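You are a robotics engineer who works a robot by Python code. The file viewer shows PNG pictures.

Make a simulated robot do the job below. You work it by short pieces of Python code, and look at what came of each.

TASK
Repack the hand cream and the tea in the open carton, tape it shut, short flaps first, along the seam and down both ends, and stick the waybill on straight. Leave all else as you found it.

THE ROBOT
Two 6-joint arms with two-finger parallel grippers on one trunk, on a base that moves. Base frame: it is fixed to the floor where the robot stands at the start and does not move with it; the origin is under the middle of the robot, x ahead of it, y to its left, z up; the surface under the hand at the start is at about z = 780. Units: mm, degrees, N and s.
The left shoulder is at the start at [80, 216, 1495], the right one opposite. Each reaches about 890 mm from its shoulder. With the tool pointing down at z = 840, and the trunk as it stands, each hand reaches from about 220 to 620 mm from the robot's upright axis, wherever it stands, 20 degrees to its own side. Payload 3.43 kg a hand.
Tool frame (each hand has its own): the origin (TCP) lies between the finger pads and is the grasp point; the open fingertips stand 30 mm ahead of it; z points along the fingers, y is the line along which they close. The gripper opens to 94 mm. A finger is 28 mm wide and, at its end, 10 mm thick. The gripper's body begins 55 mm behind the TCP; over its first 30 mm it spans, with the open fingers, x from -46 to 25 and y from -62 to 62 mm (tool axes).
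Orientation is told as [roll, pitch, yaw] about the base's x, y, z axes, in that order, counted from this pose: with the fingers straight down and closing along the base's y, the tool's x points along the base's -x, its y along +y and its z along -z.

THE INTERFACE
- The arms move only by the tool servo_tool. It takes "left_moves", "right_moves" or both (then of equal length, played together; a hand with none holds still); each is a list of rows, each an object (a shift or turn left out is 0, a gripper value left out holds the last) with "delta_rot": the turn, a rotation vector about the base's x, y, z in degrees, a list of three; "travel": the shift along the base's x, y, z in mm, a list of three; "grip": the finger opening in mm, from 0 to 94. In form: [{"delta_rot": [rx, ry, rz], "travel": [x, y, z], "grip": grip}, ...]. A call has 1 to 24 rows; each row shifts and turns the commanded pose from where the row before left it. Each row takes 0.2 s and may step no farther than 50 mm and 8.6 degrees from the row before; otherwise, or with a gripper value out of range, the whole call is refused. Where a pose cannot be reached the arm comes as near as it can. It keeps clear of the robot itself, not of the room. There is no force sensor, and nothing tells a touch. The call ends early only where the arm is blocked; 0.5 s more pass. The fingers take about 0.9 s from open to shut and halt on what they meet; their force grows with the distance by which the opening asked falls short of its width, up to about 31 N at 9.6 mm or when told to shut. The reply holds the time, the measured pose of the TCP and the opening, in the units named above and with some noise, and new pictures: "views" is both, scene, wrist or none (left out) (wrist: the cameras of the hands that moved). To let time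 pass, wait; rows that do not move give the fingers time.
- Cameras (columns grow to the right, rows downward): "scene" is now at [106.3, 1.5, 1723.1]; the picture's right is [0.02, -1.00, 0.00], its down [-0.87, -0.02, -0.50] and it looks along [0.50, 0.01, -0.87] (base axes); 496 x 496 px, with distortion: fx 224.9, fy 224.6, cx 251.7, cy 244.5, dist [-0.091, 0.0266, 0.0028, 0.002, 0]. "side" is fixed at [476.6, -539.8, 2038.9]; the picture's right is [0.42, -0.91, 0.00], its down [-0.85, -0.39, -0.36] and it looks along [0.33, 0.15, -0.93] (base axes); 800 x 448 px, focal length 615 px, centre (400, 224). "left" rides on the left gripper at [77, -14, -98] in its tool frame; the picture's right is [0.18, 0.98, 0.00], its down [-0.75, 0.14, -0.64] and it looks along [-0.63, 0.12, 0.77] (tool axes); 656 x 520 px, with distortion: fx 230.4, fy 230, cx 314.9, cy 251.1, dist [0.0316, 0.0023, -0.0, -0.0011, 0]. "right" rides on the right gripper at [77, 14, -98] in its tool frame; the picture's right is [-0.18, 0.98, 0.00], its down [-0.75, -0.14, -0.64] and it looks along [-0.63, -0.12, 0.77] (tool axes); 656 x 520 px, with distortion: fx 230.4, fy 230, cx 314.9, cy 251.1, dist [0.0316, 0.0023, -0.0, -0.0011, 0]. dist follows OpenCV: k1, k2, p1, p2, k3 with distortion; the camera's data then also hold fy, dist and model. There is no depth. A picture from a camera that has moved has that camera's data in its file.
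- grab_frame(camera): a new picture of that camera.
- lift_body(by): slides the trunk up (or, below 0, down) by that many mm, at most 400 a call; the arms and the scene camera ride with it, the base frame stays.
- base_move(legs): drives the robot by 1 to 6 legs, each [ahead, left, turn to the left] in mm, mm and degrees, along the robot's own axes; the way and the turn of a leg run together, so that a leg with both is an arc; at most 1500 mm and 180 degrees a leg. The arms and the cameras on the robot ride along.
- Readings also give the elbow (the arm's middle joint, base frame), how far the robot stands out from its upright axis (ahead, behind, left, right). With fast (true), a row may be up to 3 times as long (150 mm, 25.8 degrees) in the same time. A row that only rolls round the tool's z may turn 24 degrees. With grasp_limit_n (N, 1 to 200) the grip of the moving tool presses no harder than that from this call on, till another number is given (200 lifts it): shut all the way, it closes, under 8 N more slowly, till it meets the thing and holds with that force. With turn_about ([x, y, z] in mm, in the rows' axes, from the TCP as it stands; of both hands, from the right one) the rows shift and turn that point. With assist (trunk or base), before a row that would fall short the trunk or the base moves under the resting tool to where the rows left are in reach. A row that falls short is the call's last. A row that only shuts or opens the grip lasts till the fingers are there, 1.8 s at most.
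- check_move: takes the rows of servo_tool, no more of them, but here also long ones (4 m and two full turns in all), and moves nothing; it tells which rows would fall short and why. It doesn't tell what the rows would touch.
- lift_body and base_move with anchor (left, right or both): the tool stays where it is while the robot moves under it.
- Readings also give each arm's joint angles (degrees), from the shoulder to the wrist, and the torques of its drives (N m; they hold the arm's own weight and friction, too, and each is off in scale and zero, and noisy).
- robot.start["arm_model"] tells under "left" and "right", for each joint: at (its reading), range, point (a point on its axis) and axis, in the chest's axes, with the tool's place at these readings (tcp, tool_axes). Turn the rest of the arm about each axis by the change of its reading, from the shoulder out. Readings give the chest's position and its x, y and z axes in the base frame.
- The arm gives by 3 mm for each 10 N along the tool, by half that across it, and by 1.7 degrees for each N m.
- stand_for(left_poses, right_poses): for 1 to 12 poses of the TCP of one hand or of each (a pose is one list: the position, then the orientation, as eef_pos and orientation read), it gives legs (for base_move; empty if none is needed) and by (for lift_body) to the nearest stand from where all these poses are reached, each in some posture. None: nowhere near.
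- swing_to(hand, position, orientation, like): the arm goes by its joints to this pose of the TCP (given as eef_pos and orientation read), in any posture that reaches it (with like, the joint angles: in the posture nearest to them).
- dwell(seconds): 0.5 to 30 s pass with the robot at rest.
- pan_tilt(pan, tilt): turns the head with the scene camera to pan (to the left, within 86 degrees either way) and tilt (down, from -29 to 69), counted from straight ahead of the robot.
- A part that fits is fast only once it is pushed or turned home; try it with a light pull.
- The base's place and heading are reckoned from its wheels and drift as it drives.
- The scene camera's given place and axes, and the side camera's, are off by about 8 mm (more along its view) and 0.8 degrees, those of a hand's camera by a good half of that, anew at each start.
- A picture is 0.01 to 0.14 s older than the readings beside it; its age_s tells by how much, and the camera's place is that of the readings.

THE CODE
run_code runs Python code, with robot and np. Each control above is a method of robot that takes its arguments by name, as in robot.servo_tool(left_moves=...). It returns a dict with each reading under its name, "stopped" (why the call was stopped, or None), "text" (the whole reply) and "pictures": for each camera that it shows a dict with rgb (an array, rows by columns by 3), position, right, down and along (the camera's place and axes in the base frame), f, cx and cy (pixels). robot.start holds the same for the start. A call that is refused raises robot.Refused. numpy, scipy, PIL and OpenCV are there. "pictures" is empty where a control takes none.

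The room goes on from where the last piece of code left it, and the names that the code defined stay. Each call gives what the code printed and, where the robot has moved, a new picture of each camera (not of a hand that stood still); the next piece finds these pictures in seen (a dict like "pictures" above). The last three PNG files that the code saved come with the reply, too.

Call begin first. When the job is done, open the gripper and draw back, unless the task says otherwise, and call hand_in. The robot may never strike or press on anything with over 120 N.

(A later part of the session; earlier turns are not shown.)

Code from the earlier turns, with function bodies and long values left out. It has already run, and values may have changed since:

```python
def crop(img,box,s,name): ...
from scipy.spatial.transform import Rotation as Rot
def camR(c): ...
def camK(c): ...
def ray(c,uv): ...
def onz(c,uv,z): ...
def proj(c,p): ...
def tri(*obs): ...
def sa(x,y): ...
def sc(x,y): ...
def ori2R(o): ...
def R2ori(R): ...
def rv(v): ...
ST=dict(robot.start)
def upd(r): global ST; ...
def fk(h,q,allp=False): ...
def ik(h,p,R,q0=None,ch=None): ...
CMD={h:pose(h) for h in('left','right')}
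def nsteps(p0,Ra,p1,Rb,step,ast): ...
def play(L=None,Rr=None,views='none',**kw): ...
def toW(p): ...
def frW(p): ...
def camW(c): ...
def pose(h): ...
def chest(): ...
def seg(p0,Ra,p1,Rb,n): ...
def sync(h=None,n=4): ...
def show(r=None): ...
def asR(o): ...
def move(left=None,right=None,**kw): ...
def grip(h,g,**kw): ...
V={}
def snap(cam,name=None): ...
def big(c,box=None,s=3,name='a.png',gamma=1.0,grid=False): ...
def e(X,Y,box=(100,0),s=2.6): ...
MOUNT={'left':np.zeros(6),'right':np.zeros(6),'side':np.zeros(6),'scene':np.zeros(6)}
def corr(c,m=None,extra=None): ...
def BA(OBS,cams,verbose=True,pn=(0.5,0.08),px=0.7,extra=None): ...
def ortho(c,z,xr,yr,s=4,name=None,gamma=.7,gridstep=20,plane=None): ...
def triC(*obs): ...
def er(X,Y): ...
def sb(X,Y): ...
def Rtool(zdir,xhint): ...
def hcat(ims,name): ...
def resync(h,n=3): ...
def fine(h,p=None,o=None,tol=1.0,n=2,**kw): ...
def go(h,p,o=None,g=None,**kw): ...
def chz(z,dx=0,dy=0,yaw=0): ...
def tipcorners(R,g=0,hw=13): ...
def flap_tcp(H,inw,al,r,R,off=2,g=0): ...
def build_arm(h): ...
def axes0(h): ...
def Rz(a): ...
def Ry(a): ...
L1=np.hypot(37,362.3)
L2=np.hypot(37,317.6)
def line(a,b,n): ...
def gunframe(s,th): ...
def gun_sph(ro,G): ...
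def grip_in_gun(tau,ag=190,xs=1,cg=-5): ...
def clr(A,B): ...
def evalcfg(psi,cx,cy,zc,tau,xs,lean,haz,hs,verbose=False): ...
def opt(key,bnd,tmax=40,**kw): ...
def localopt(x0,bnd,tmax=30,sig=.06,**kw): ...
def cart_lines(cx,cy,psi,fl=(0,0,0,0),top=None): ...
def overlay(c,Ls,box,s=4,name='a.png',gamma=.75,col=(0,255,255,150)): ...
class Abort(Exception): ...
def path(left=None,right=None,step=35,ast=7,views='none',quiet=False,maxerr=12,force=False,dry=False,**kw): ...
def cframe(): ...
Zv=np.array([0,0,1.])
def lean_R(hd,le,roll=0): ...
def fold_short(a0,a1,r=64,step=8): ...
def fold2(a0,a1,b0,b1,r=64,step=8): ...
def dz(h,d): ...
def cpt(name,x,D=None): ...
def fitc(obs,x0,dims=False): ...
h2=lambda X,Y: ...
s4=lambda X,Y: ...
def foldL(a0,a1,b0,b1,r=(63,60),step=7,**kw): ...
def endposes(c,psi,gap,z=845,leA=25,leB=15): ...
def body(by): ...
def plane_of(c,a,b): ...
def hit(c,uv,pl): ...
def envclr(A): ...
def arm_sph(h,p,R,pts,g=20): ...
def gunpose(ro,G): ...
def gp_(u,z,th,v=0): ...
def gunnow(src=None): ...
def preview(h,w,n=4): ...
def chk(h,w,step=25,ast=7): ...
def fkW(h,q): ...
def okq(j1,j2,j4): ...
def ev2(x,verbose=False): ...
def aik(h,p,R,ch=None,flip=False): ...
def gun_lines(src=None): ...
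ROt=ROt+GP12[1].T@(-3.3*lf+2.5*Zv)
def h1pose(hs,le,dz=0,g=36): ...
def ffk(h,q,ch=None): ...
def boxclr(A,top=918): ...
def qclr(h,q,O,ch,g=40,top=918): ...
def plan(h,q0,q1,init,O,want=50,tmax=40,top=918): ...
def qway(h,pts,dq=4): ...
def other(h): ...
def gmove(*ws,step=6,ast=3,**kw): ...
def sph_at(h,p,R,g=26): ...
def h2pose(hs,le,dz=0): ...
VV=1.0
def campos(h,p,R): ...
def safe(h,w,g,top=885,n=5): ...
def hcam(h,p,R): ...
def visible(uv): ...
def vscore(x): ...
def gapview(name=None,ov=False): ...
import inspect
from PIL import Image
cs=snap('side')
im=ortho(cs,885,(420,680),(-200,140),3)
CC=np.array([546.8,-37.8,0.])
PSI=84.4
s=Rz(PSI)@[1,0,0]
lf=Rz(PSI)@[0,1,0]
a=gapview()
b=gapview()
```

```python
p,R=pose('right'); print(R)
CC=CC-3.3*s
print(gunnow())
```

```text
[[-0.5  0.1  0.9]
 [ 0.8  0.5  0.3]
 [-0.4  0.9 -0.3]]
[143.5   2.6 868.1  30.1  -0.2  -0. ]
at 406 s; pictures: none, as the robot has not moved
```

```python
def h3pose(u,v,le,yaw=0,dz=0,tw=0):
    hd=Rz(yaw)@(-lf); zt=np.sin(np.radians(le))*hd-np.cos(np.radians(le))*Zv
    Rh=Rtool(zt,Rz(yaw)@s)@Rz(tw); tip=CC+u*s+v*lf+(885+10*np.sin(np.radians(le))+dz)*Zv
    return (tip-30*Rh[:,2],Rh)
ch=chest()
def lsph(w,g=27):
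    p,R=w; q,m,pts=aik('left',p,R); return arm_sph('left',p,R,pts,g),q,m
L1=lsph(gp_(138,824,56,1)); L2=lsph(gp_(138,824,40,1)); print(L1[1:],L2[1:])
for u in(50,70,90):
  for le in(45,55,65):
    for yaw in(0,15,30):
        p,R=h3pose(u,65,le,yaw); q,m,pts=aik('right',p,R); A=arm_sph('right',p,R,pts,0)
        cam=p+R@[77,14,-98]; d=cam-CC
        print(u,le,yaw,q.round(),round(m),'clr',round(clr(A[3:],L1[0][3:])),round(clr(A[3:],L2[0][3:])),'cam',round(d@s),round(d@lf),round(cam[2]))
```

```text
Traceback (most recent call last):
  File "code100", line 8, in <module>
    L1=lsph(gp_(138,824,56,1)); L2=lsph(gp_(138,824,40,1)); print(L1[1:],L2[1:])
                                   ~~~~^^^^^^^^^^^^^^^^^^^
  File "code100", line 7, in lsph
    p,R=w; q,m,pts=aik('left',p,R); return arm_sph('left',p,R,pts,g),q,m
                   ~~~^^^^^^^^^^^^
  File "code64", line 4, in aik
    q,m,pts=_aik(h,p,R,ch,flip)
            ~~~~^^^^^^^^^^^^^^^
  File "code26", line 10, in aik
    ce=(D*D-L1*L1-L2*L2)/(2*L1*L2); over=max(0,D-(L1+L2)); el=np.degrees(np.arccos(np.clip(ce,-1,1)))
            ~~^~~
TypeError: can't multiply sequence by non-int of type 'tuple'
at 406 s; pictures: none, as the robot has not moved
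```

```python
import linecache,re
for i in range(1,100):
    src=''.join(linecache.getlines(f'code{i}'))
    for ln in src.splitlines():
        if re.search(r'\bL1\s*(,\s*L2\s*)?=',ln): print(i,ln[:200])
print(L2)
```

```text
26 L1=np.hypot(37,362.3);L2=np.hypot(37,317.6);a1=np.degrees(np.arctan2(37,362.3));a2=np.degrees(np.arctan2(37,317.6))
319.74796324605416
at 406 s; pictures: none, as the robot has not moved
```

```python
L1=np.hypot(37,362.3)
print(aik('left',*pose('left'))[0],ST['left_joint angles'] if 'left_joint angles' in ST else '')
LA_=lsph(gp_(138,824,56,1)); LB_=lsph(gp_(138,824,40,1)); print(LA_[1:],LB_[1:])
for u_ in(50,70,90):
  for le_ in(45,55,65):
    for yaw_ in(0,15,30):
        p,R=h3pose(u_,65,le_,yaw_); q,m,pts=aik('right',p,R); A=arm_sph('right',p,R,pts,0)
        cam=p+R@[77,14,-98]; d=cam-CC
        print(u_,le_,yaw_,q.round(),round(m),'clr',round(clr(A[3:],LA_[0][3:])),round(clr(A[3:],LB_[0][3:])),'cam',round(d@s),round(d@lf),round(cam[2]))
```

```text
[   5.8   -4.     0.    92.5 -143.2  -14.7   23.9] [6.1, -4.0, 0.0, 92.4, -144.0, -14.6, 24.7]
(array([  -3.4,   -4. ,    0. ,   89.6, -151.2,  -24.3,    5.4]), np.float64(12.807838231456628)) (array([   2. ,   -3.2,    0. ,   86. , -152.3,  -23. ,   23.4]), np.float64(11.701149461001705))
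50 45 0 [-44.   9.   0.  96. -33. -73. 138.] 11 clr 16 57 cam 127 146 992
50 45 15 [-39.   5.   0. 101. -21. -65. 119.] 16 clr 38 70 cam 104 163 992
50 45 30 [-33.   3.   0. 103.  -4. -61.  96.] 22 clr 56 81 cam 76 173 992
50 55 0 [-47.   6.   0.  95. -44. -65. 146.] 8 clr 12 42 cam 127 162 978
50 55 15 [-41.   1.   0. 100. -29. -53. 126.] 14 clr 29 62 cam 99 178 978
50 55 30 [-33.  -2.   0. 103.  -7. -47.  98.] 22 clr 57 83 cam 68 187 978
50 65 0 [-49.   3.   0.  91. -57. -58. 157.] 6 clr -3 29 cam 127 175 961
50 65 15 [-43.  -2.   0.  97. -43. -42. 139.] 12 clr 23 57 cam 96 191 961
50 65 30 [-34.  -5.   0. 100. -11. -31. 102.] 21 clr 58 85 cam 62 199 961
70 45 0 [-46.  11.   0.  93. -34. -74. 140.] 9 clr 0 40 cam 147 146 992
70 45 15 [-41.   7.   0.  98. -22. -66. 121.] 14 clr 24 55 cam 124 163 992
70 45 30 [-35.   5.   0. 101.  -6. -61.  99.] 20 clr 41 64 cam 96 173 992
70 55 0 [-49.   8.   0.  92. -45. -66. 148.] 6 clr -5 28 cam 147 162 978
70 55 15 [-43.   3.   0.  98. -31. -54. 129.] 12 clr 12 45 cam 119 178 978
70 55 30 [-36.   0.   0. 101. -10. -47. 102.] 19 clr 38 66 cam 88 187 978
70 65 0 [-51.   6.   0.  88. -58. -60. 159.] 4 clr -19 13 cam 147 175 961
70 65 15 [-45.  -0.   0.  95. -45. -44. 141.] 10 clr 4 38 cam 116 191 961
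70 65 30 [-36.  -3.   0.  98. -16. -31. 108.] 19 clr 38 69 cam 82 199 961
90 45 0 [-48.  14.   0.  90. -35. -74. 141.] 7 clr -14 24 cam 167 146 992
90 45 15 [-43.   9.   0.  96. -24. -66. 123.] 12 clr 9 41 cam 144 163 992
90 45 30 [-38.   7.   0.  99.  -8. -61. 101.] 17 clr 26 48 cam 116 173 992
90 55 0 [-51.  11.   0.  88. -46. -67. 150.] 4 clr -18 16 cam 167 162 978
90 55 15 [-45.   5.   0.  95. -33. -55. 131.] 10 clr -3 29 cam 139 178 978
90 55 30 [-38.   2.   0.  99. -12. -47. 105.] 17 clr 21 50 cam 108 187 978
90 65 0 [-53.   9.   0.  84. -59. -61. 161.] 2 clr -30 -2 cam 167 175 961
90 65 15 [-47.   2.   0.  92. -47. -45. 144.] 8 clr -14 20 cam 136 191 961
90 65 30 [-39.  -1.   0.  96. -20. -32. 112.] 16 clr 19 52 cam 102 199 961
at 406 s; pictures: none, as the robot has not moved
```

```python
p,R=CMD['right']
H3=lambda dz_: h3pose(50,66,45,15,dz_)
w=[(p+[-12,-25,8],R,0),(p+[-20,-50,50],R),(H3(50)[0]+[-15,0,0],H3(0)[1]),H3(25)]
for k in range(1,5): safe('right',w[:k],94 if k<2 else 10)
print(chk('right',w)['text'][:400])
```

```text
clear: arm,env,carton,table,joint*5,sing [ 62.8 278.9  22.5  21.7  28.7  52. ]
clear: arm,env,carton,table,joint*5,sing [ 62.8 286.5  17.6  55.9  28.7  52. ]
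clear: arm,env,carton,table,joint*5,sing [ 62.8 213.8  17.6  55.9  28.7  52. ]
clear: arm,env,carton,table,joint*5,sing [ 62.8 209.8  17.6  55.9  28.7  52. ]
every row is in reach
at 406 s; pictures: scene, side
```

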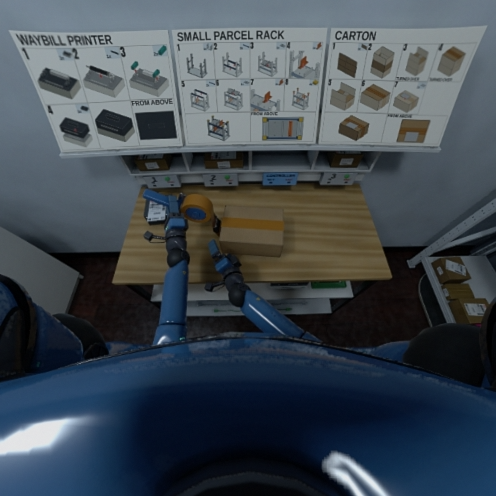

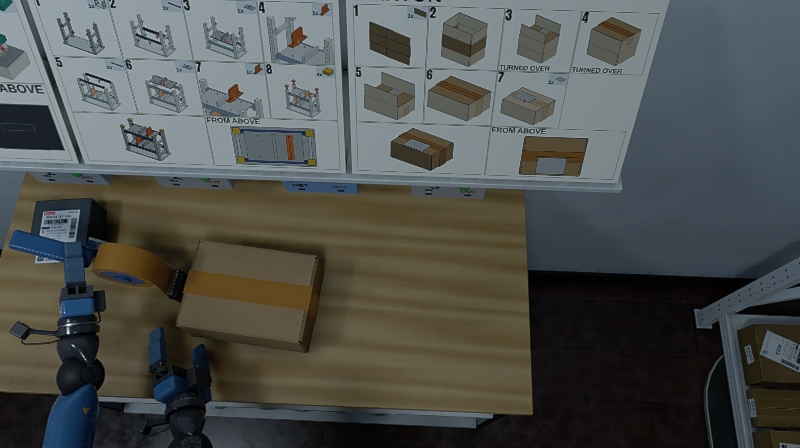

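```python
path(right=w[:1],step=12); grip('right',0)
path(right=w[1:],step=20,ast=6)
path(right=[H3(6)],step=8)
show()
cr=snap('right'); big(cr,None,2,'r.png',.75)
```

```text
left [562.6 251.3 990.4] [101.5  28.1 -72.8] open 26.5 q [   6.1   -3.9    0.    92.3 -144.1  -14.6   24.8] dev [-0.6 -1.1  0.7]
right [466.   12.4 919.5] [ 44.9   0.  -80.5] open 0.1 q [-39.4   5.    0.  101.9 -20.4 -66.5 118.2] dev [1.2 0.7 0.2]
chest [ -53.8  -19.  1365.9] t 412.7 stopped None
at 413 s; pictures: scene, right, side, r.png
```

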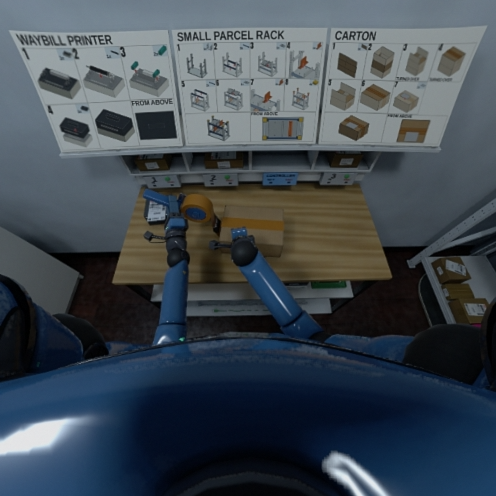

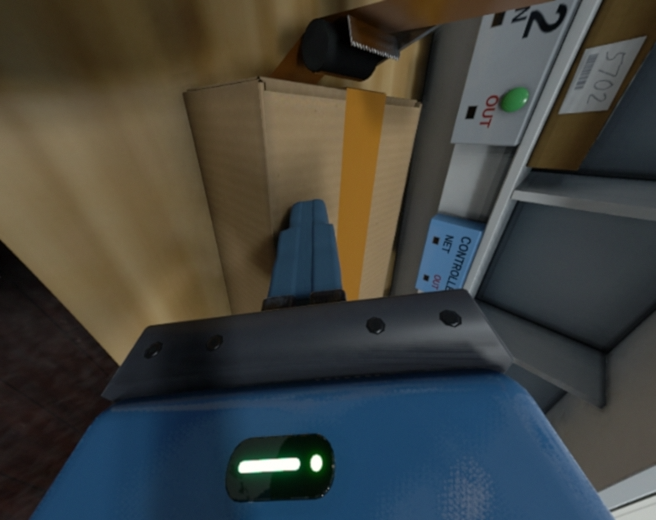

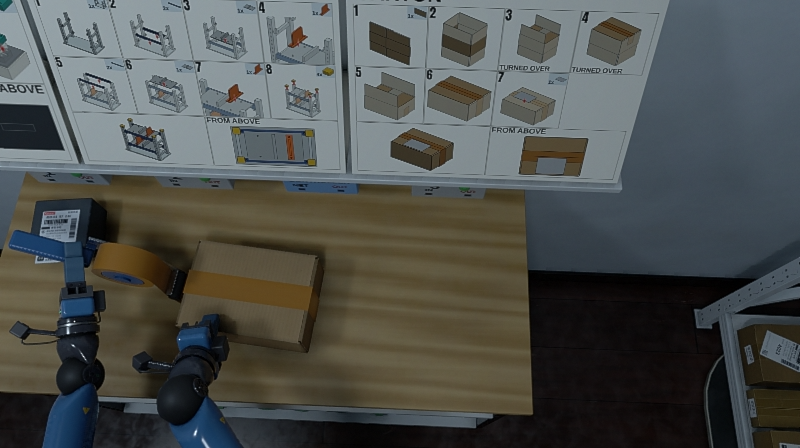

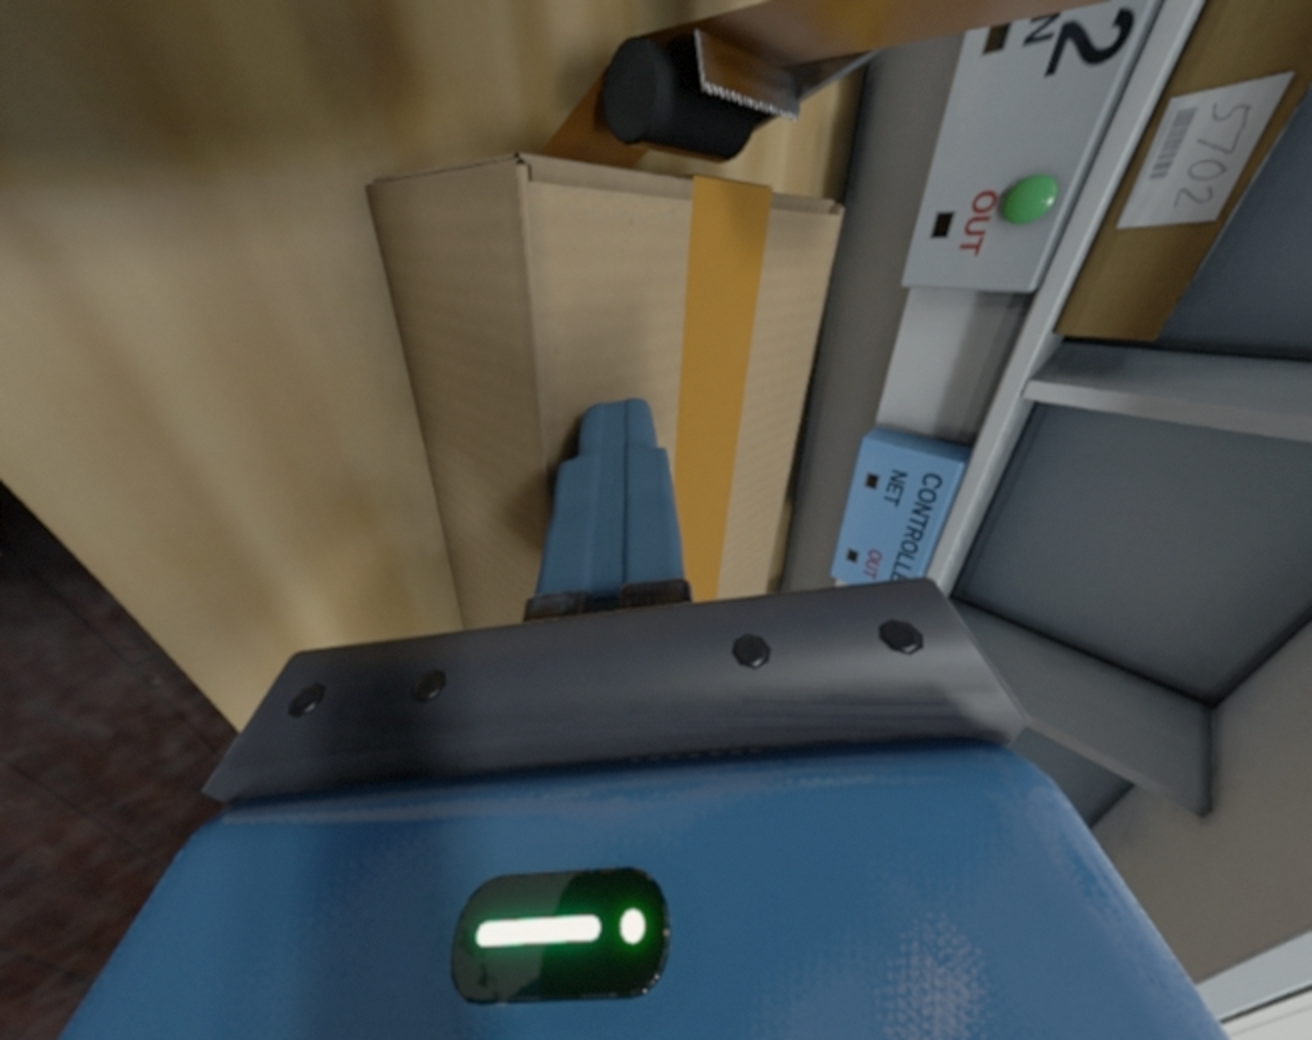

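```python
print(ST['right_joint torques'])
for d_ in(0,-4,-8):
    path(right=[H3(d_)],step=3,quiet=True); p,R=pose('right'); print(d_,(p+30*R[:,2]).round(1),(p-CMD['right'][0]).round(1),ST['right_joint torques'])
gmove((148,850,35,1),(148,824,45,1),(144,824,55,1),step=8,ast=3)
cr=snap('right'); big(cr,(200,0,500,160),4,'r.png',.75)
```

```text
[1.14, 10.68, 0.74, 7.15, -0.32, 0.54, -0.17]
0 [487.3  16.2 893. ] [1.7 1.1 1. ] [1.32, 10.96, 0.69, 7.61, -0.36, 0.64, -0.12]
-4 [486.9  15.5 890.4] [1.2 0.3 2.2] [0.67, 8.61, 0.82, 5.26, -0.16, 0.3, -0.06]
-8 [486.6  16.8 889.5] [0.6 1.6 5.2] [-0.42, 5.22, 0.9, 2.42, 0.63, -0.61, -0.08]
[144 824  55   1] -> [144.5   2.3 826.4  55.   -0.1   0. ] open 26.5 tq [0.86, 11.03, -0.99, 10.63, -0.14, -1.7, 0.28]
at 418 s; pictures: scene, right, left, side, r.png
```

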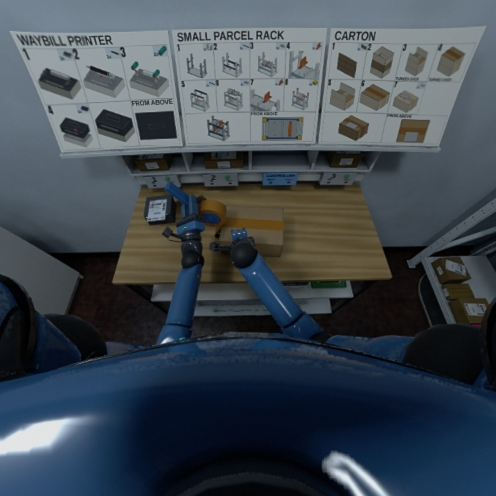

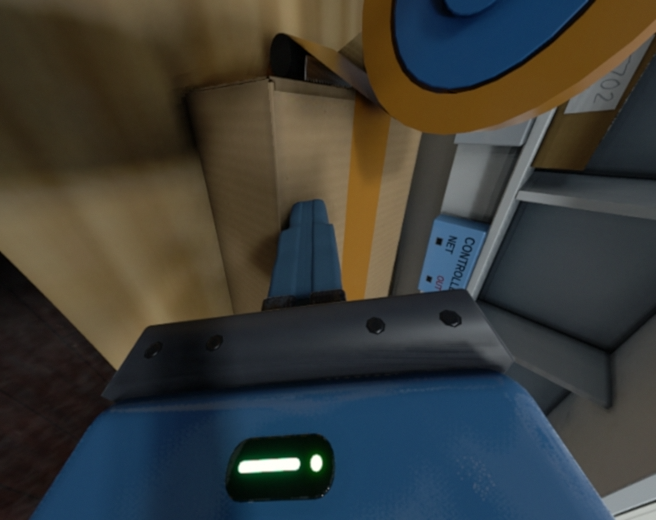

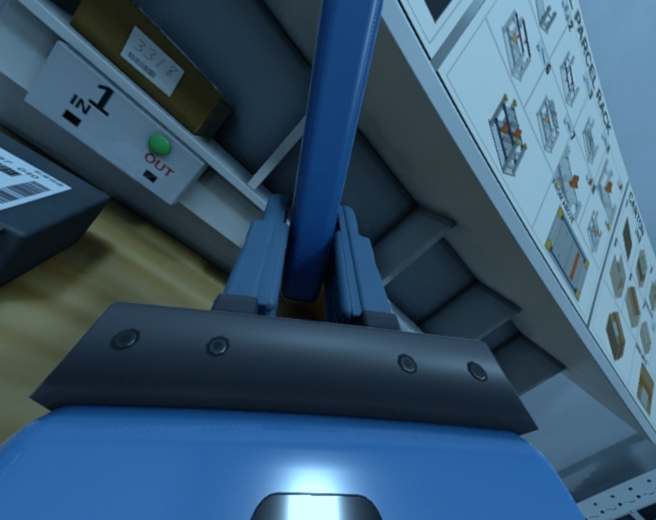

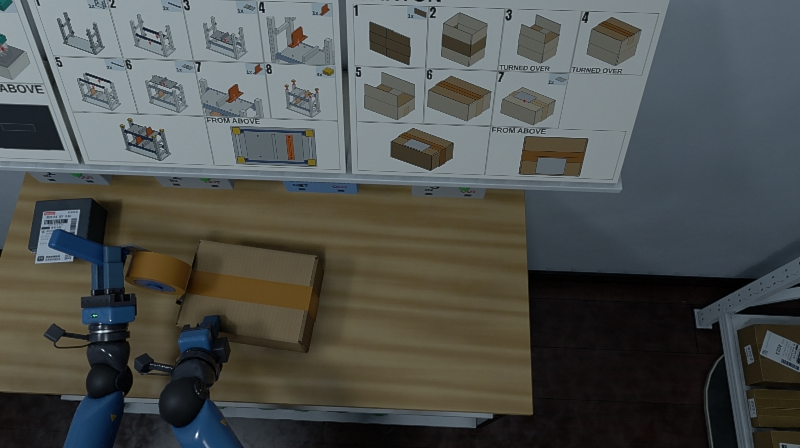

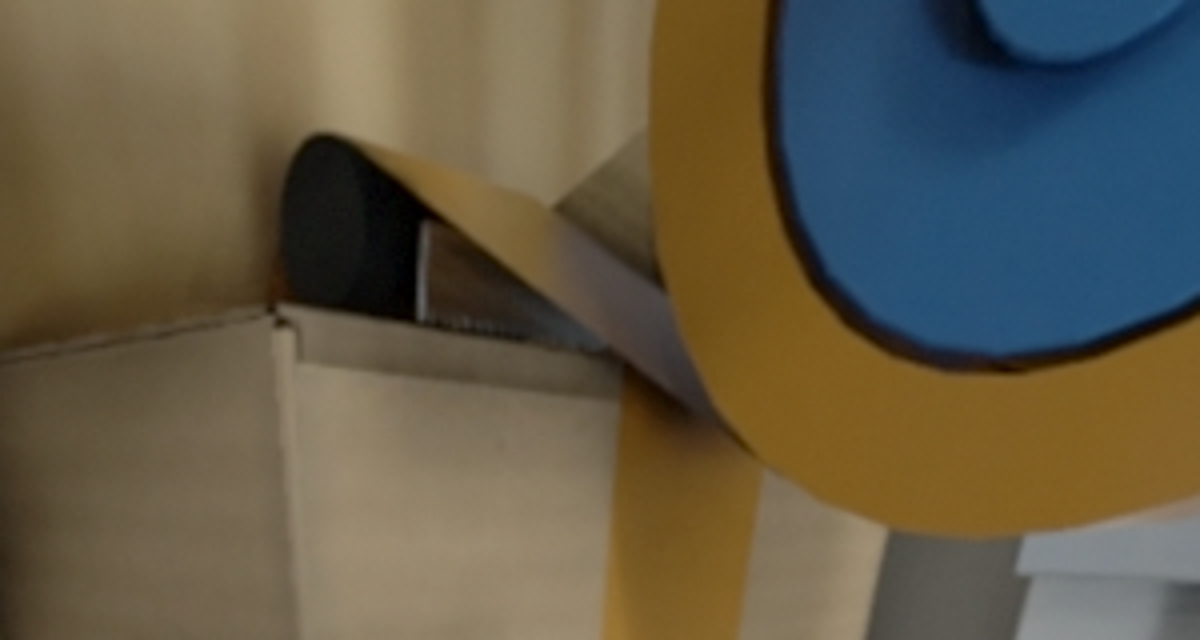

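```python
ims=[]
for u_ in(140,136,132,128):
    gmove((u_,821,55,1),step=2)
    if ST['left_opening']>27.5: break
cr=snap('right'); ims.append(big(cr,(200,0,450,130),4,None,.75))
gmove((140,822,52,1),(160,824,40,1),step=4)
cr=snap('right'); ims.append(big(cr,(200,0,450,130),4,None,.75))
def vcat(ims,name):
    o=Image.new('RGB',(max(i.width for i in ims),sum(i.height for i in ims)));y=0
    for i in ims:o.paste(i,(0,y));y+=i.height
    o.save(name)
vcat(ims,'r.png')
```

```text
[140 821  55   1] -> [141.6   1.8 824.   55.2  -0.    0.1] open 26.5 tq [-1.5, 9.89, -1.13, 8.61, -0.25, -0.77, 0.31]
[136 821  55   1] -> [143.3   1.2 823.8  56.   -0.    0.1] open 26.5 tq [-3.62, 9.14, -1.07, 7.79, -0.02, -0.29, 0.68]
[132 821  55   1] -> [140.8   0.4 825.5  56.6   0.2   0.4] open 26.6 tq [-5.56, 7.24, -1.05, 6.59, -0.1, 0.59, 1.06]
[128 821  55   1] -> [137.9  -0.6 826.6  56.4   0.4   0.3] open 26.6 tq [-6.75, 5.25, -1.11, 5.1, -0.01, 1.37, 1.01]
[160 824  40   1] -> [161.    1.6 825.   40.4   0.1  -0.2] open 26.3 tq [0.43, 11.55, -1.05, 10.3, -0.07, -1.83, 0.37]
at 426 s; pictures: scene, left, side, r.png
```

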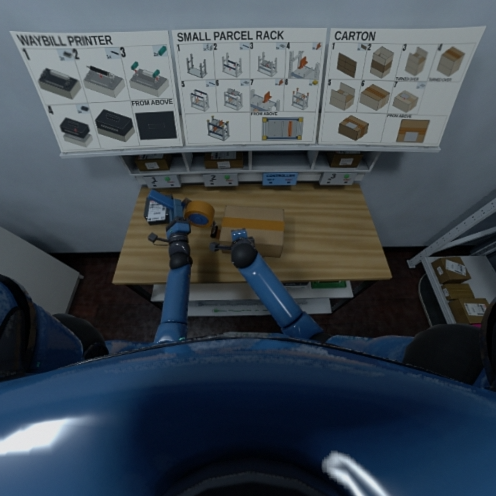

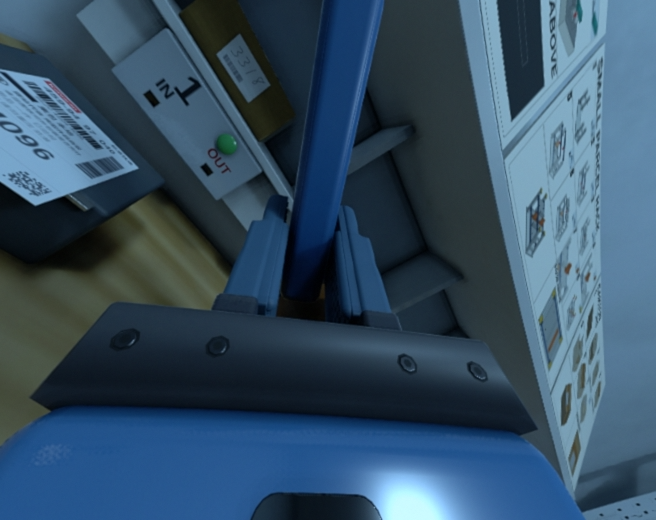

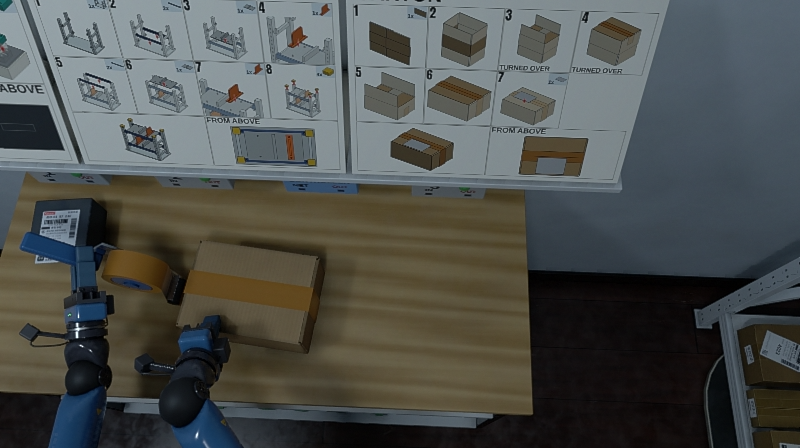

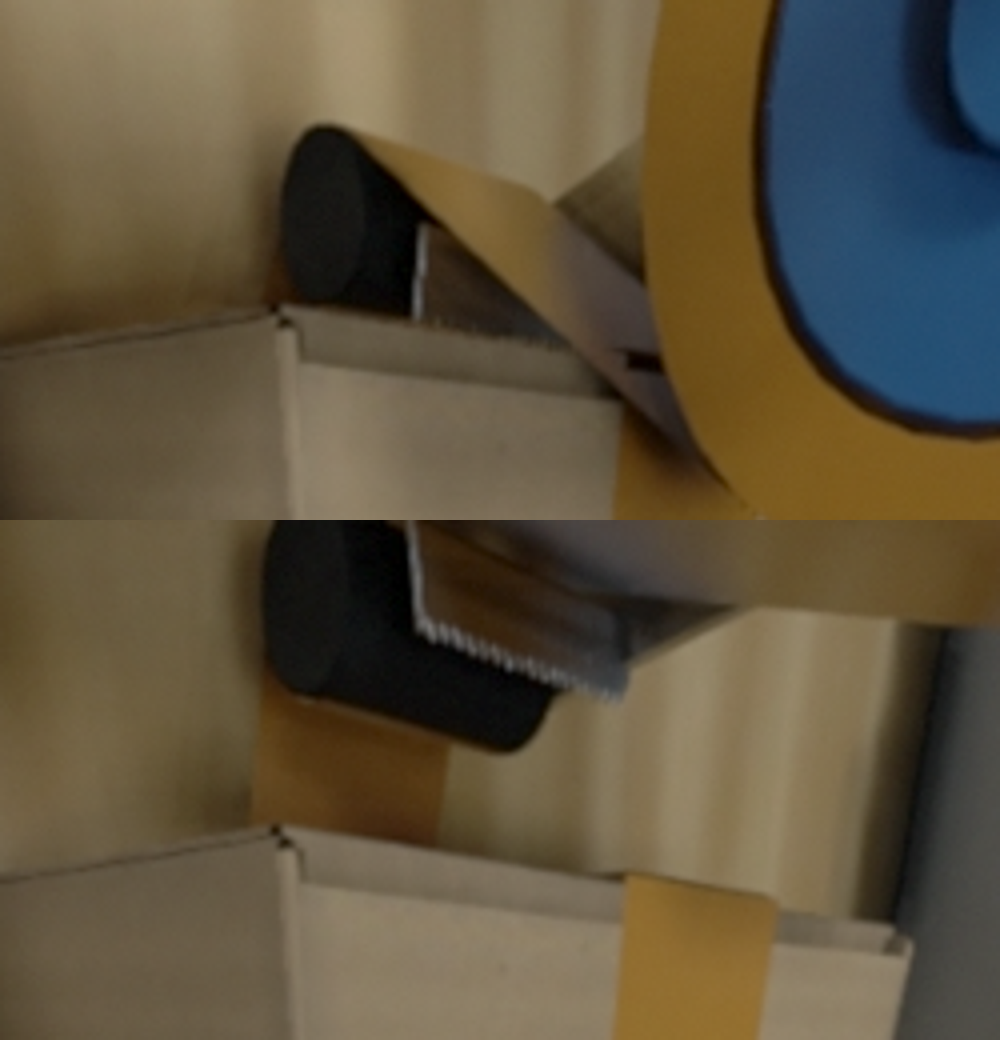

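```python
def gy_(u,z,th,v=0,al=0): return gunpose(CC+u*s+v*lf+z*Zv,Rz(al)@gunframe(s,th))
def gymove(*ws,step=6,ast=3,**kw):
    path(left=[gy_(*w) for w in ws],step=step,ast=ast,quiet=True,**kw)
    print(np.array(ws[-1]),'->',gunnow(),'open',ST['left_opening'],'tq',ST['left_joint torques'])
H3=lambda dz_: h3pose(30,66,45,22,dz_)
p,R=H3(0); q,m,pts=aik('right',p,R); A=arm_sph('right',p,R,pts,0)
Lw=lsph(gy_(138,814,52,-3,10)); print(Lw[1:],clr(A[3:],Lw[0][3:]),q,m)
path(right=[h3pose(50,66,45,15,12),H3(12),H3(2)],step=8,quiet=True)
path(right=[H3(-7)],step=3,quiet=True); print(ST['right_joint torques'])
gymove((150,814,52,-3,10),step=6)
cr=snap('right'); big(cr,(200,0,500,160),4,'r.png',.75)
```

```text
(array([  -8.1,   -3.5,    0. ,   86.7, -129.8,  -35.7,  -12.9]), np.float64(34.210657989216145)) 47.45866588103914 [-34.2   1.7   0.  104.6 -11.7 -62.8 106. ] 20.83396568321033
[1.08, 4.78, 0.6, 3.52, 0.1, -0.64, -0.11]
[150 814  52  -3  10] -> [149.8  -0.9 815.1  52.2  -0.1   9.8] open 26.3 tq [1.05, 10.18, -1.02, 10.69, -0.62, -1.17, 0.34]
at 431 s; pictures: scene, right, left, side, r.png
```

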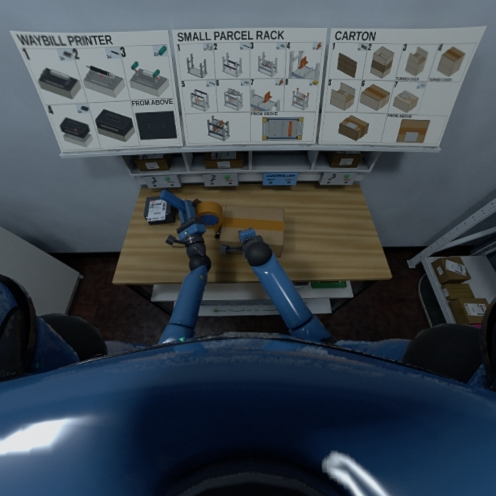

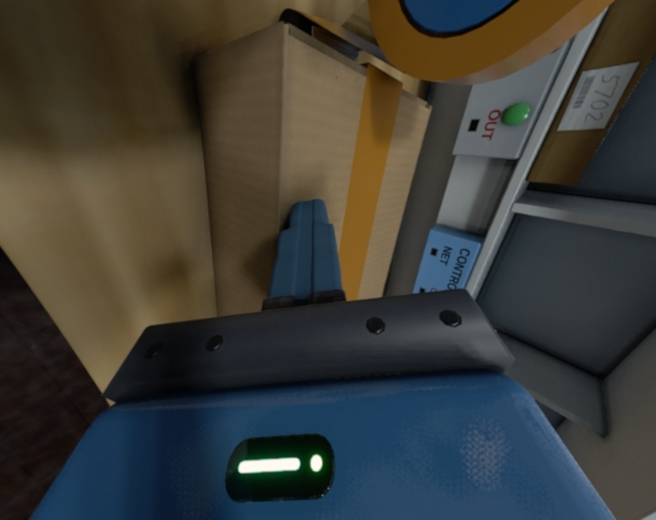

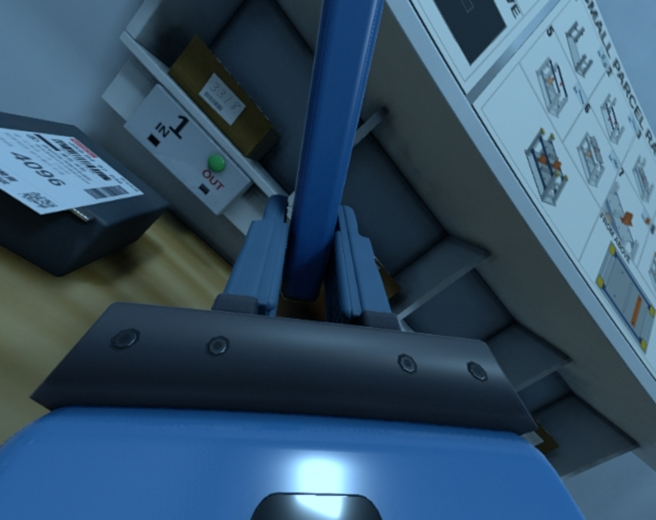

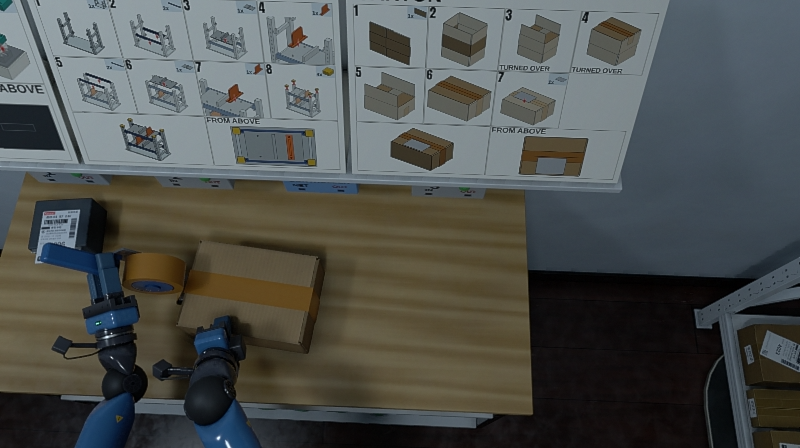

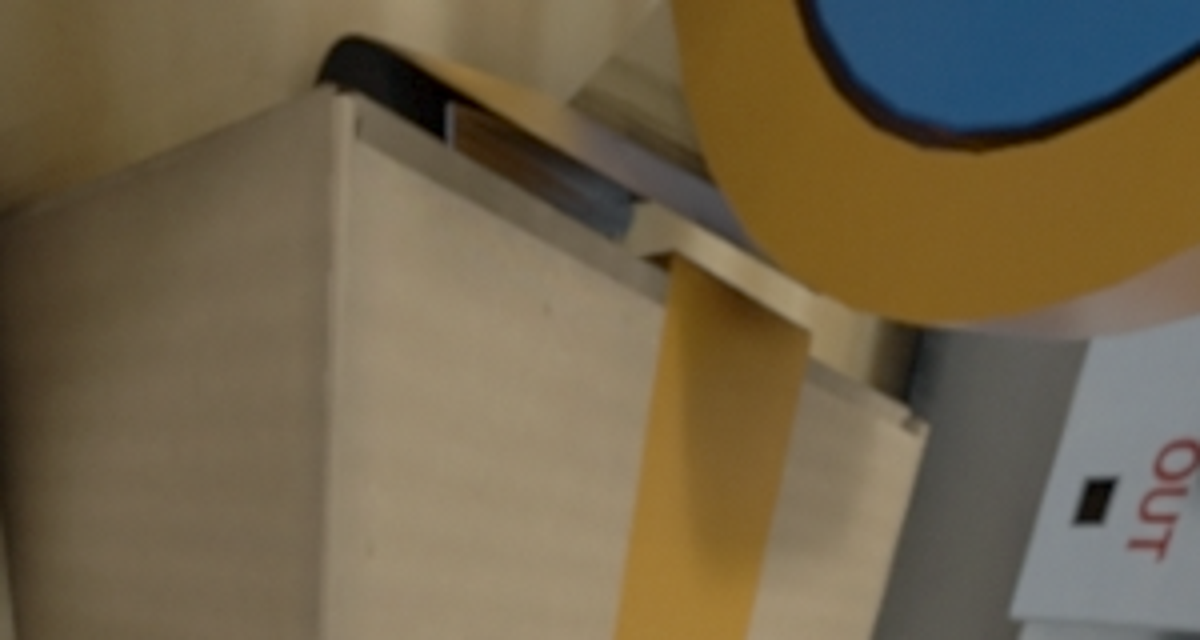

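```python
def jac(h,pt):
    q=np.array(ST[h+'_joint angles'],float); ch=chest(); p,R,_=ffk(h,q,ch); loc=R.T@(pt-p); J=[]
    for i in range(7):
        q2=q.copy(); q2[i]+=.1; p2,R2,_=ffk(h,q2,ch)
        J.append(np.r_[(p2+R2@loc-pt)/1000,Rot.from_matrix(R2@R.T).as_rotvec()]/np.radians(.1))
    return np.array(J)
def tqs(h,n=3):
    T=[]
    for i in range(n): upd(robot.grab_frame(camera='side')); T.append(ST[h+'_joint torques'])
    return np.mean(T,0)
def gforce(t0):
    p,R=pose('left'); ro=p+R@ROt; J=jac('left',ro); d=-(tqs('left')-t0); Wt=1/np.array([.5,.5,.3,.4,.15,.12,.05])
    B=np.c_[J[:,:3],J[:,3:]@lf]; x=np.linalg.lstsq(B*Wt[:,None],d*Wt,rcond=None)[0]
    print('   F(u,v,z)',np.round([x[:3]@s,x[:3]@lf,x[2]],1),'M about v',round(x[3],2))
gymove((146,814,52,-3,10),step=2); t0=tqs('left')
for u_ in(143,140,137,134):
    gymove((u_,814,52,-3,10),step=1.5); gforce(t0)
cr=snap('right'); a=big(cr,(230,0,480,130),4,None,.75)
gymove((146,815,50,-3,10),(160,826,40,0,0),step=4)
cr=snap('right'); vcat([a,big(cr,(230,0,480,130),4,None,.75)],'r.png')
```

```text
[146 814  52  -3  10] -> [145.6  -2.5 816.2  52.3  -0.1   9.9] open 26.3 tq [0.45, 10.79, -1.1, 10.22, -0.52, -1.19, 0.26]
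[143 814  52  -3  10] -> [144.1  -0.9 815.9  52.5   0.1   9.8] open 26.3 tq [-0.41, 10.44, -1.06, 9.93, -0.53, -1.01, 0.33]
   F(u,v,z) [ 1.1 -0.4  0.1] M about v 0.09
[140 814  52  -3  10] -> [144.5  -2.  817.   52.8   0.1   9.8] open 26.3 tq [-2.35, 9.82, -1.01, 8.69, -0.42, 0.02, 0.5]
   F(u,v,z) [5.4 1.3 3.5] M about v 0.34
[137 814  52  -3  10] -> [143.8  -2.6 814.6  53.4   0.3  10.4] open 26.3 tq [-4.27, 9.04, -1.01, 7.41, -0.37, 0.54, 0.71]
   F(u,v,z) [8.1 1.9 5.5] M about v 0.48
[134 814  52  -3  10] -> [143.1  -3.5 816.4  53.5   0.5  10.3] open 26.3 tq [-5.15, 8.39, -1.07, 6.8, -0.37, 1.04, 0.76]
   F(u,v,z) [9.9 1.9 6.7] M about v 0.65
[160 826  40   0   0] -> [159.1  -0.3 827.7  40.    0.1   0.2] open 26.3 tq [0.39, 11.12, -1.12, 10.26, 0.03, -1.7, 0.32]
at 438 s; pictures: scene, left, side, r.png
```

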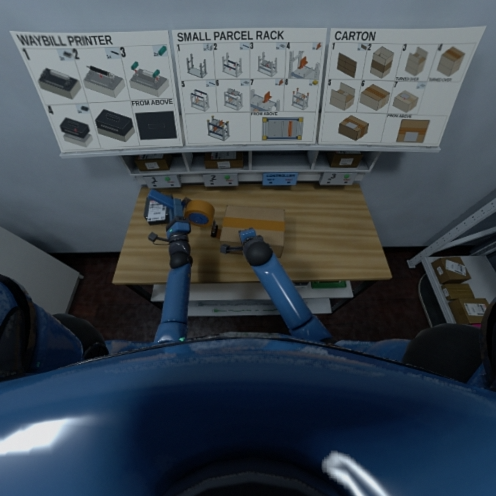

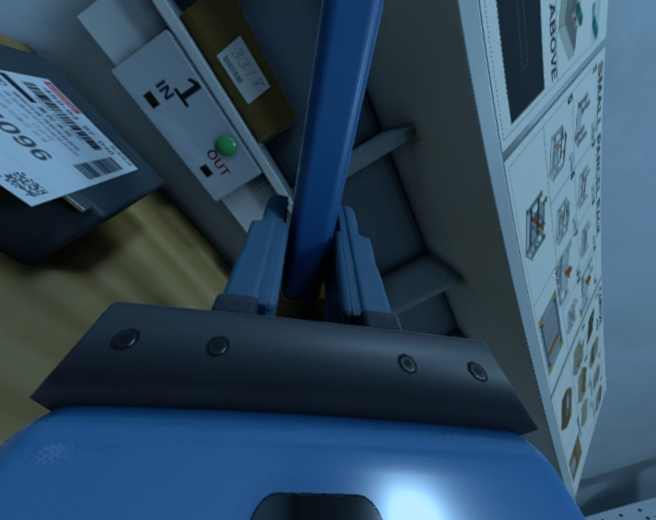

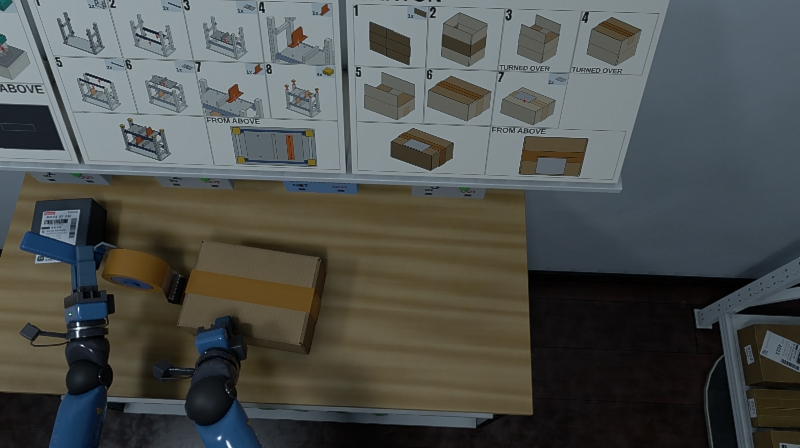

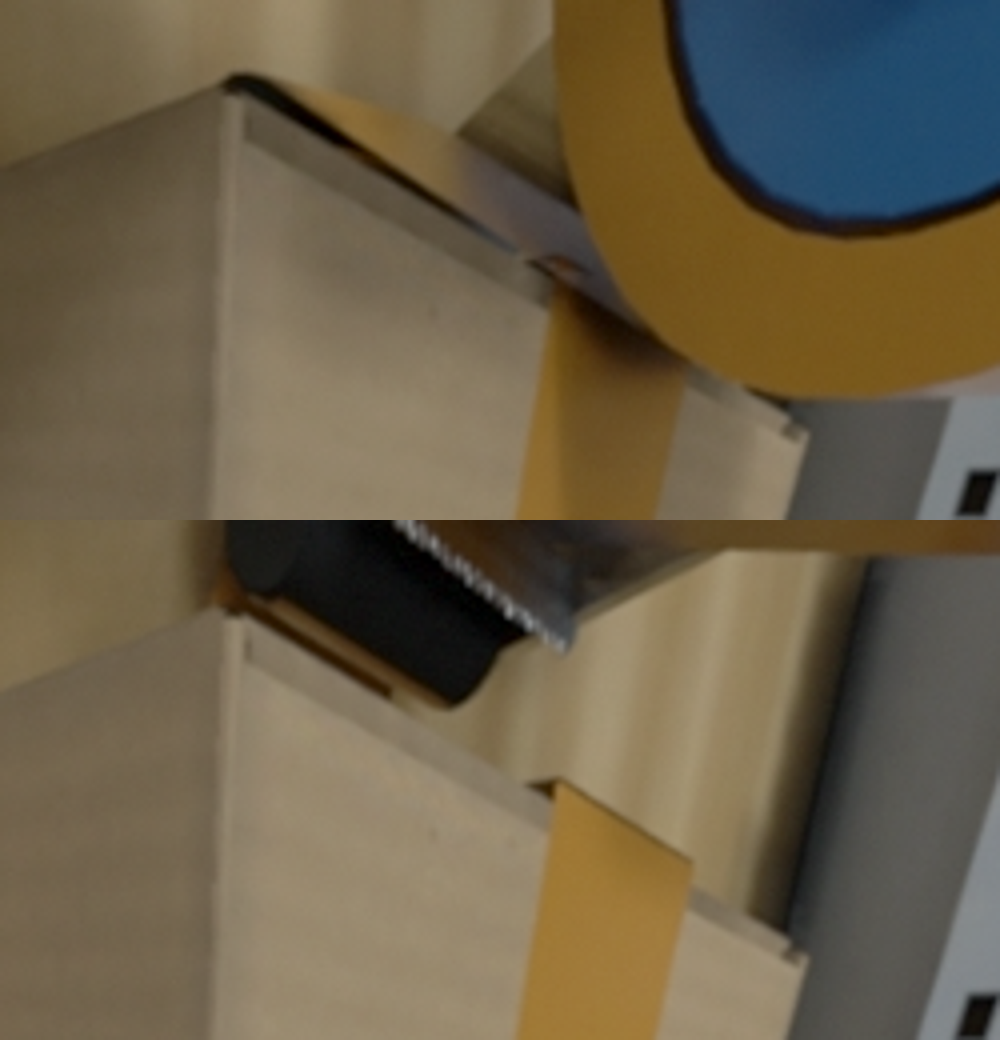

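```python
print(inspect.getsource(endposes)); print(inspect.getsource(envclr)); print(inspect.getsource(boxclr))
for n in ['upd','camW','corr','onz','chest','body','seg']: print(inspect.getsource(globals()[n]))
r=upd(robot.pan_tilt(pan=45,tilt=48)); c=camW(r['pictures']['scene']); c['cam']='scene'; V['panL']=c
big(c,None,2.2,'a.png',.7,True); print(r['text'])
```

```text
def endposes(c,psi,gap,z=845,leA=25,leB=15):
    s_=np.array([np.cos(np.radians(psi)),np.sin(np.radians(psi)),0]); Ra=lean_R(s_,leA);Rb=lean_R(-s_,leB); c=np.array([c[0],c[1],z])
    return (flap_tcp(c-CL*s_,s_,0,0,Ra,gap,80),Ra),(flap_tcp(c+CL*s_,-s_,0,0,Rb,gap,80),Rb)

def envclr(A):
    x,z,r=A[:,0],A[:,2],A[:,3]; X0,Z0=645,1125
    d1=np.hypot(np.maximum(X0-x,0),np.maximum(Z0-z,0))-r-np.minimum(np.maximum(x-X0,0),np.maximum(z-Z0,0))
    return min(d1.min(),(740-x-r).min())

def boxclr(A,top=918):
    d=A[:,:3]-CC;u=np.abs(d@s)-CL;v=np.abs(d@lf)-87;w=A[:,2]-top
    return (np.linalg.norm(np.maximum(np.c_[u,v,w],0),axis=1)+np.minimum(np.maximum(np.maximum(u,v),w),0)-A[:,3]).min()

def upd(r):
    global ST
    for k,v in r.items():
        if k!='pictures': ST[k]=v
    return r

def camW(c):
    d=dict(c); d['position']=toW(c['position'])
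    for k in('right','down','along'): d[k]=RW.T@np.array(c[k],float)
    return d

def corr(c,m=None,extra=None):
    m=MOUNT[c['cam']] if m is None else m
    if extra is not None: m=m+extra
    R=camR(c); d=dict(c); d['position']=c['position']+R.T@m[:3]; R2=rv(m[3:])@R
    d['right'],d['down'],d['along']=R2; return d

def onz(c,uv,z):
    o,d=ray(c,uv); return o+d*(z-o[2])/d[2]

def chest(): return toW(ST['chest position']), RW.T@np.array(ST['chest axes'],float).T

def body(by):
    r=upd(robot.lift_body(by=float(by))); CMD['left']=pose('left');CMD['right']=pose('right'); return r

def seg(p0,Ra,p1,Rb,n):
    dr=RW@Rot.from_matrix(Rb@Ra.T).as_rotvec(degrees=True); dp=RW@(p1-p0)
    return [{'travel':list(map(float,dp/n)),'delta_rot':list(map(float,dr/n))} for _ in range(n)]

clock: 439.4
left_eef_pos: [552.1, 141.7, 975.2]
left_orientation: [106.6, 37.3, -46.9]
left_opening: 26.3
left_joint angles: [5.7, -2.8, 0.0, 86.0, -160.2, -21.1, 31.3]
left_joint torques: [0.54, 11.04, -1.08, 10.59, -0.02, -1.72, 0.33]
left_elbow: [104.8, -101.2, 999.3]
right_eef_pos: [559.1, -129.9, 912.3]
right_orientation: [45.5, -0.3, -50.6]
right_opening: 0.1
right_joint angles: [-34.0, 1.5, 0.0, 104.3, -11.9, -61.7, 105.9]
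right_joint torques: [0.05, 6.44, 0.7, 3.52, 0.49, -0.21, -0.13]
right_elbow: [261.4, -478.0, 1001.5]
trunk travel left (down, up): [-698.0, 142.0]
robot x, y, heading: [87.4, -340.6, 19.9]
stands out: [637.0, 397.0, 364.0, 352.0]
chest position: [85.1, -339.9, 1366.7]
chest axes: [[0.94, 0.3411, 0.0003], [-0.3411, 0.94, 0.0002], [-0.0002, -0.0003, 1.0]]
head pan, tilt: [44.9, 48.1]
at 439 s; pictures: scene, side, a.png
```

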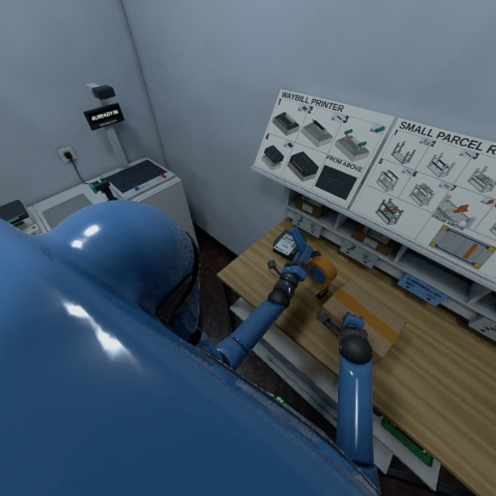

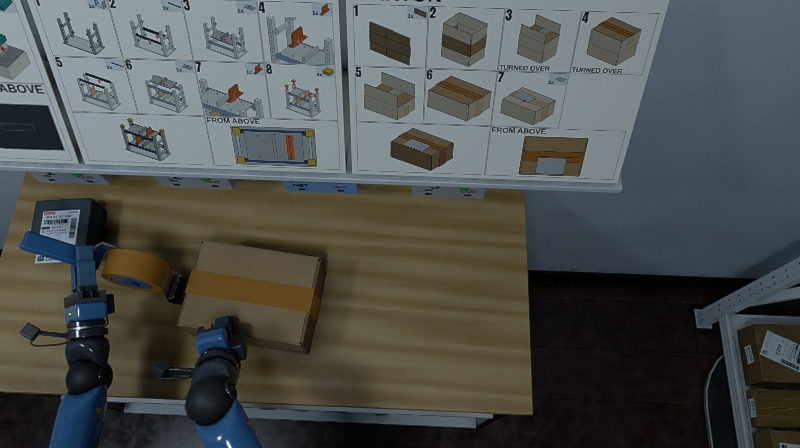

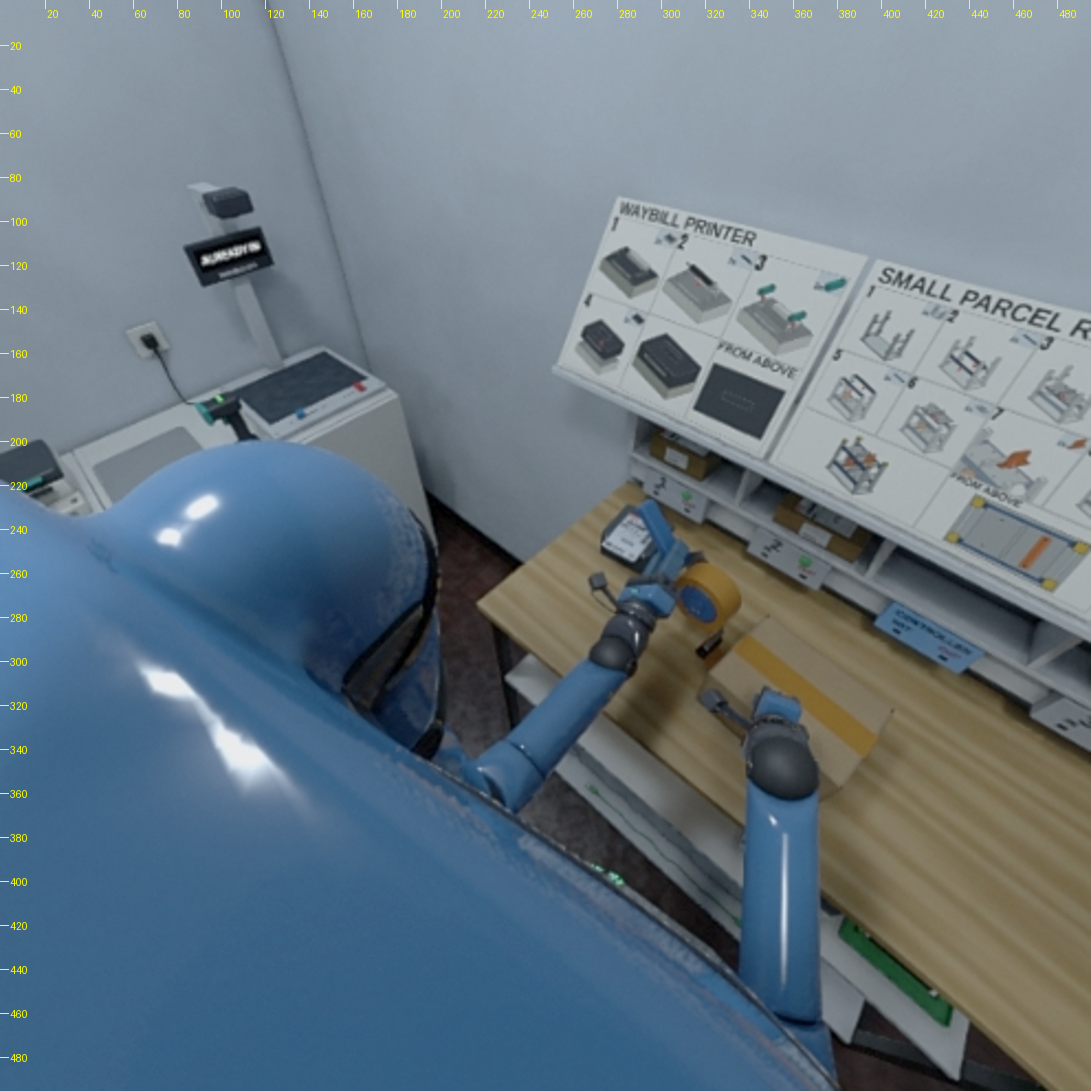

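```python
c=V['panL']; print(c['position'], MOUNT.keys())
print('table corner',onz(c,(217.5,274.5),782.5),onz(c,(286,219),782.5))
for z in(800,900,1000): print(z,onz(c,(181,179),z),onz(c,(118,200),z))
cs0=snap('scene'); upd(robot.pan_tilt(pan=1,tilt=60)); c2=snap('scene')
print('floor',onz(c2,(85,277),0), 'wall foot',onz(c,(195,223),0),onz(c,(239,256),0))
print('table corner',onz(c2,(112,283),782.5),onz(c2,(138,187),782.5))
cs=snap('side'); print([onz(corr(cs),uv,782.5) for uv in((25,178),(0,255))])
big(c2,(0,150,250,400),4,'a.png',.7,True)
```

```text
[  43.2   40.1 1611.5] dict_keys(['left', 'right', 'side', 'scene'])
table corner [362.7 531.8 782.5] [866.4 524.9 782.5]
800 [ 710.1 1283.7  800. ] [ 308.8 1394.9  800. ]
900 [ 627.9 1130.5  900. ] [ 276. 1228.  900.]
1000 [ 545.7  977.2 1000. ] [ 243.3 1061.  1000. ]
floor [ 721.3 1277.9    0. ] wall foot [ 946.7 1664.9    0. ] [ 936.5 1001.1    0. ]
table corner [364.4 515.6 782.5] [878.  528.  782.5]
[array([820.7, 531.1, 782.5]), array([634.5, 535.9, 782.5])]
at 441 s; pictures: scene, side, a.png
```

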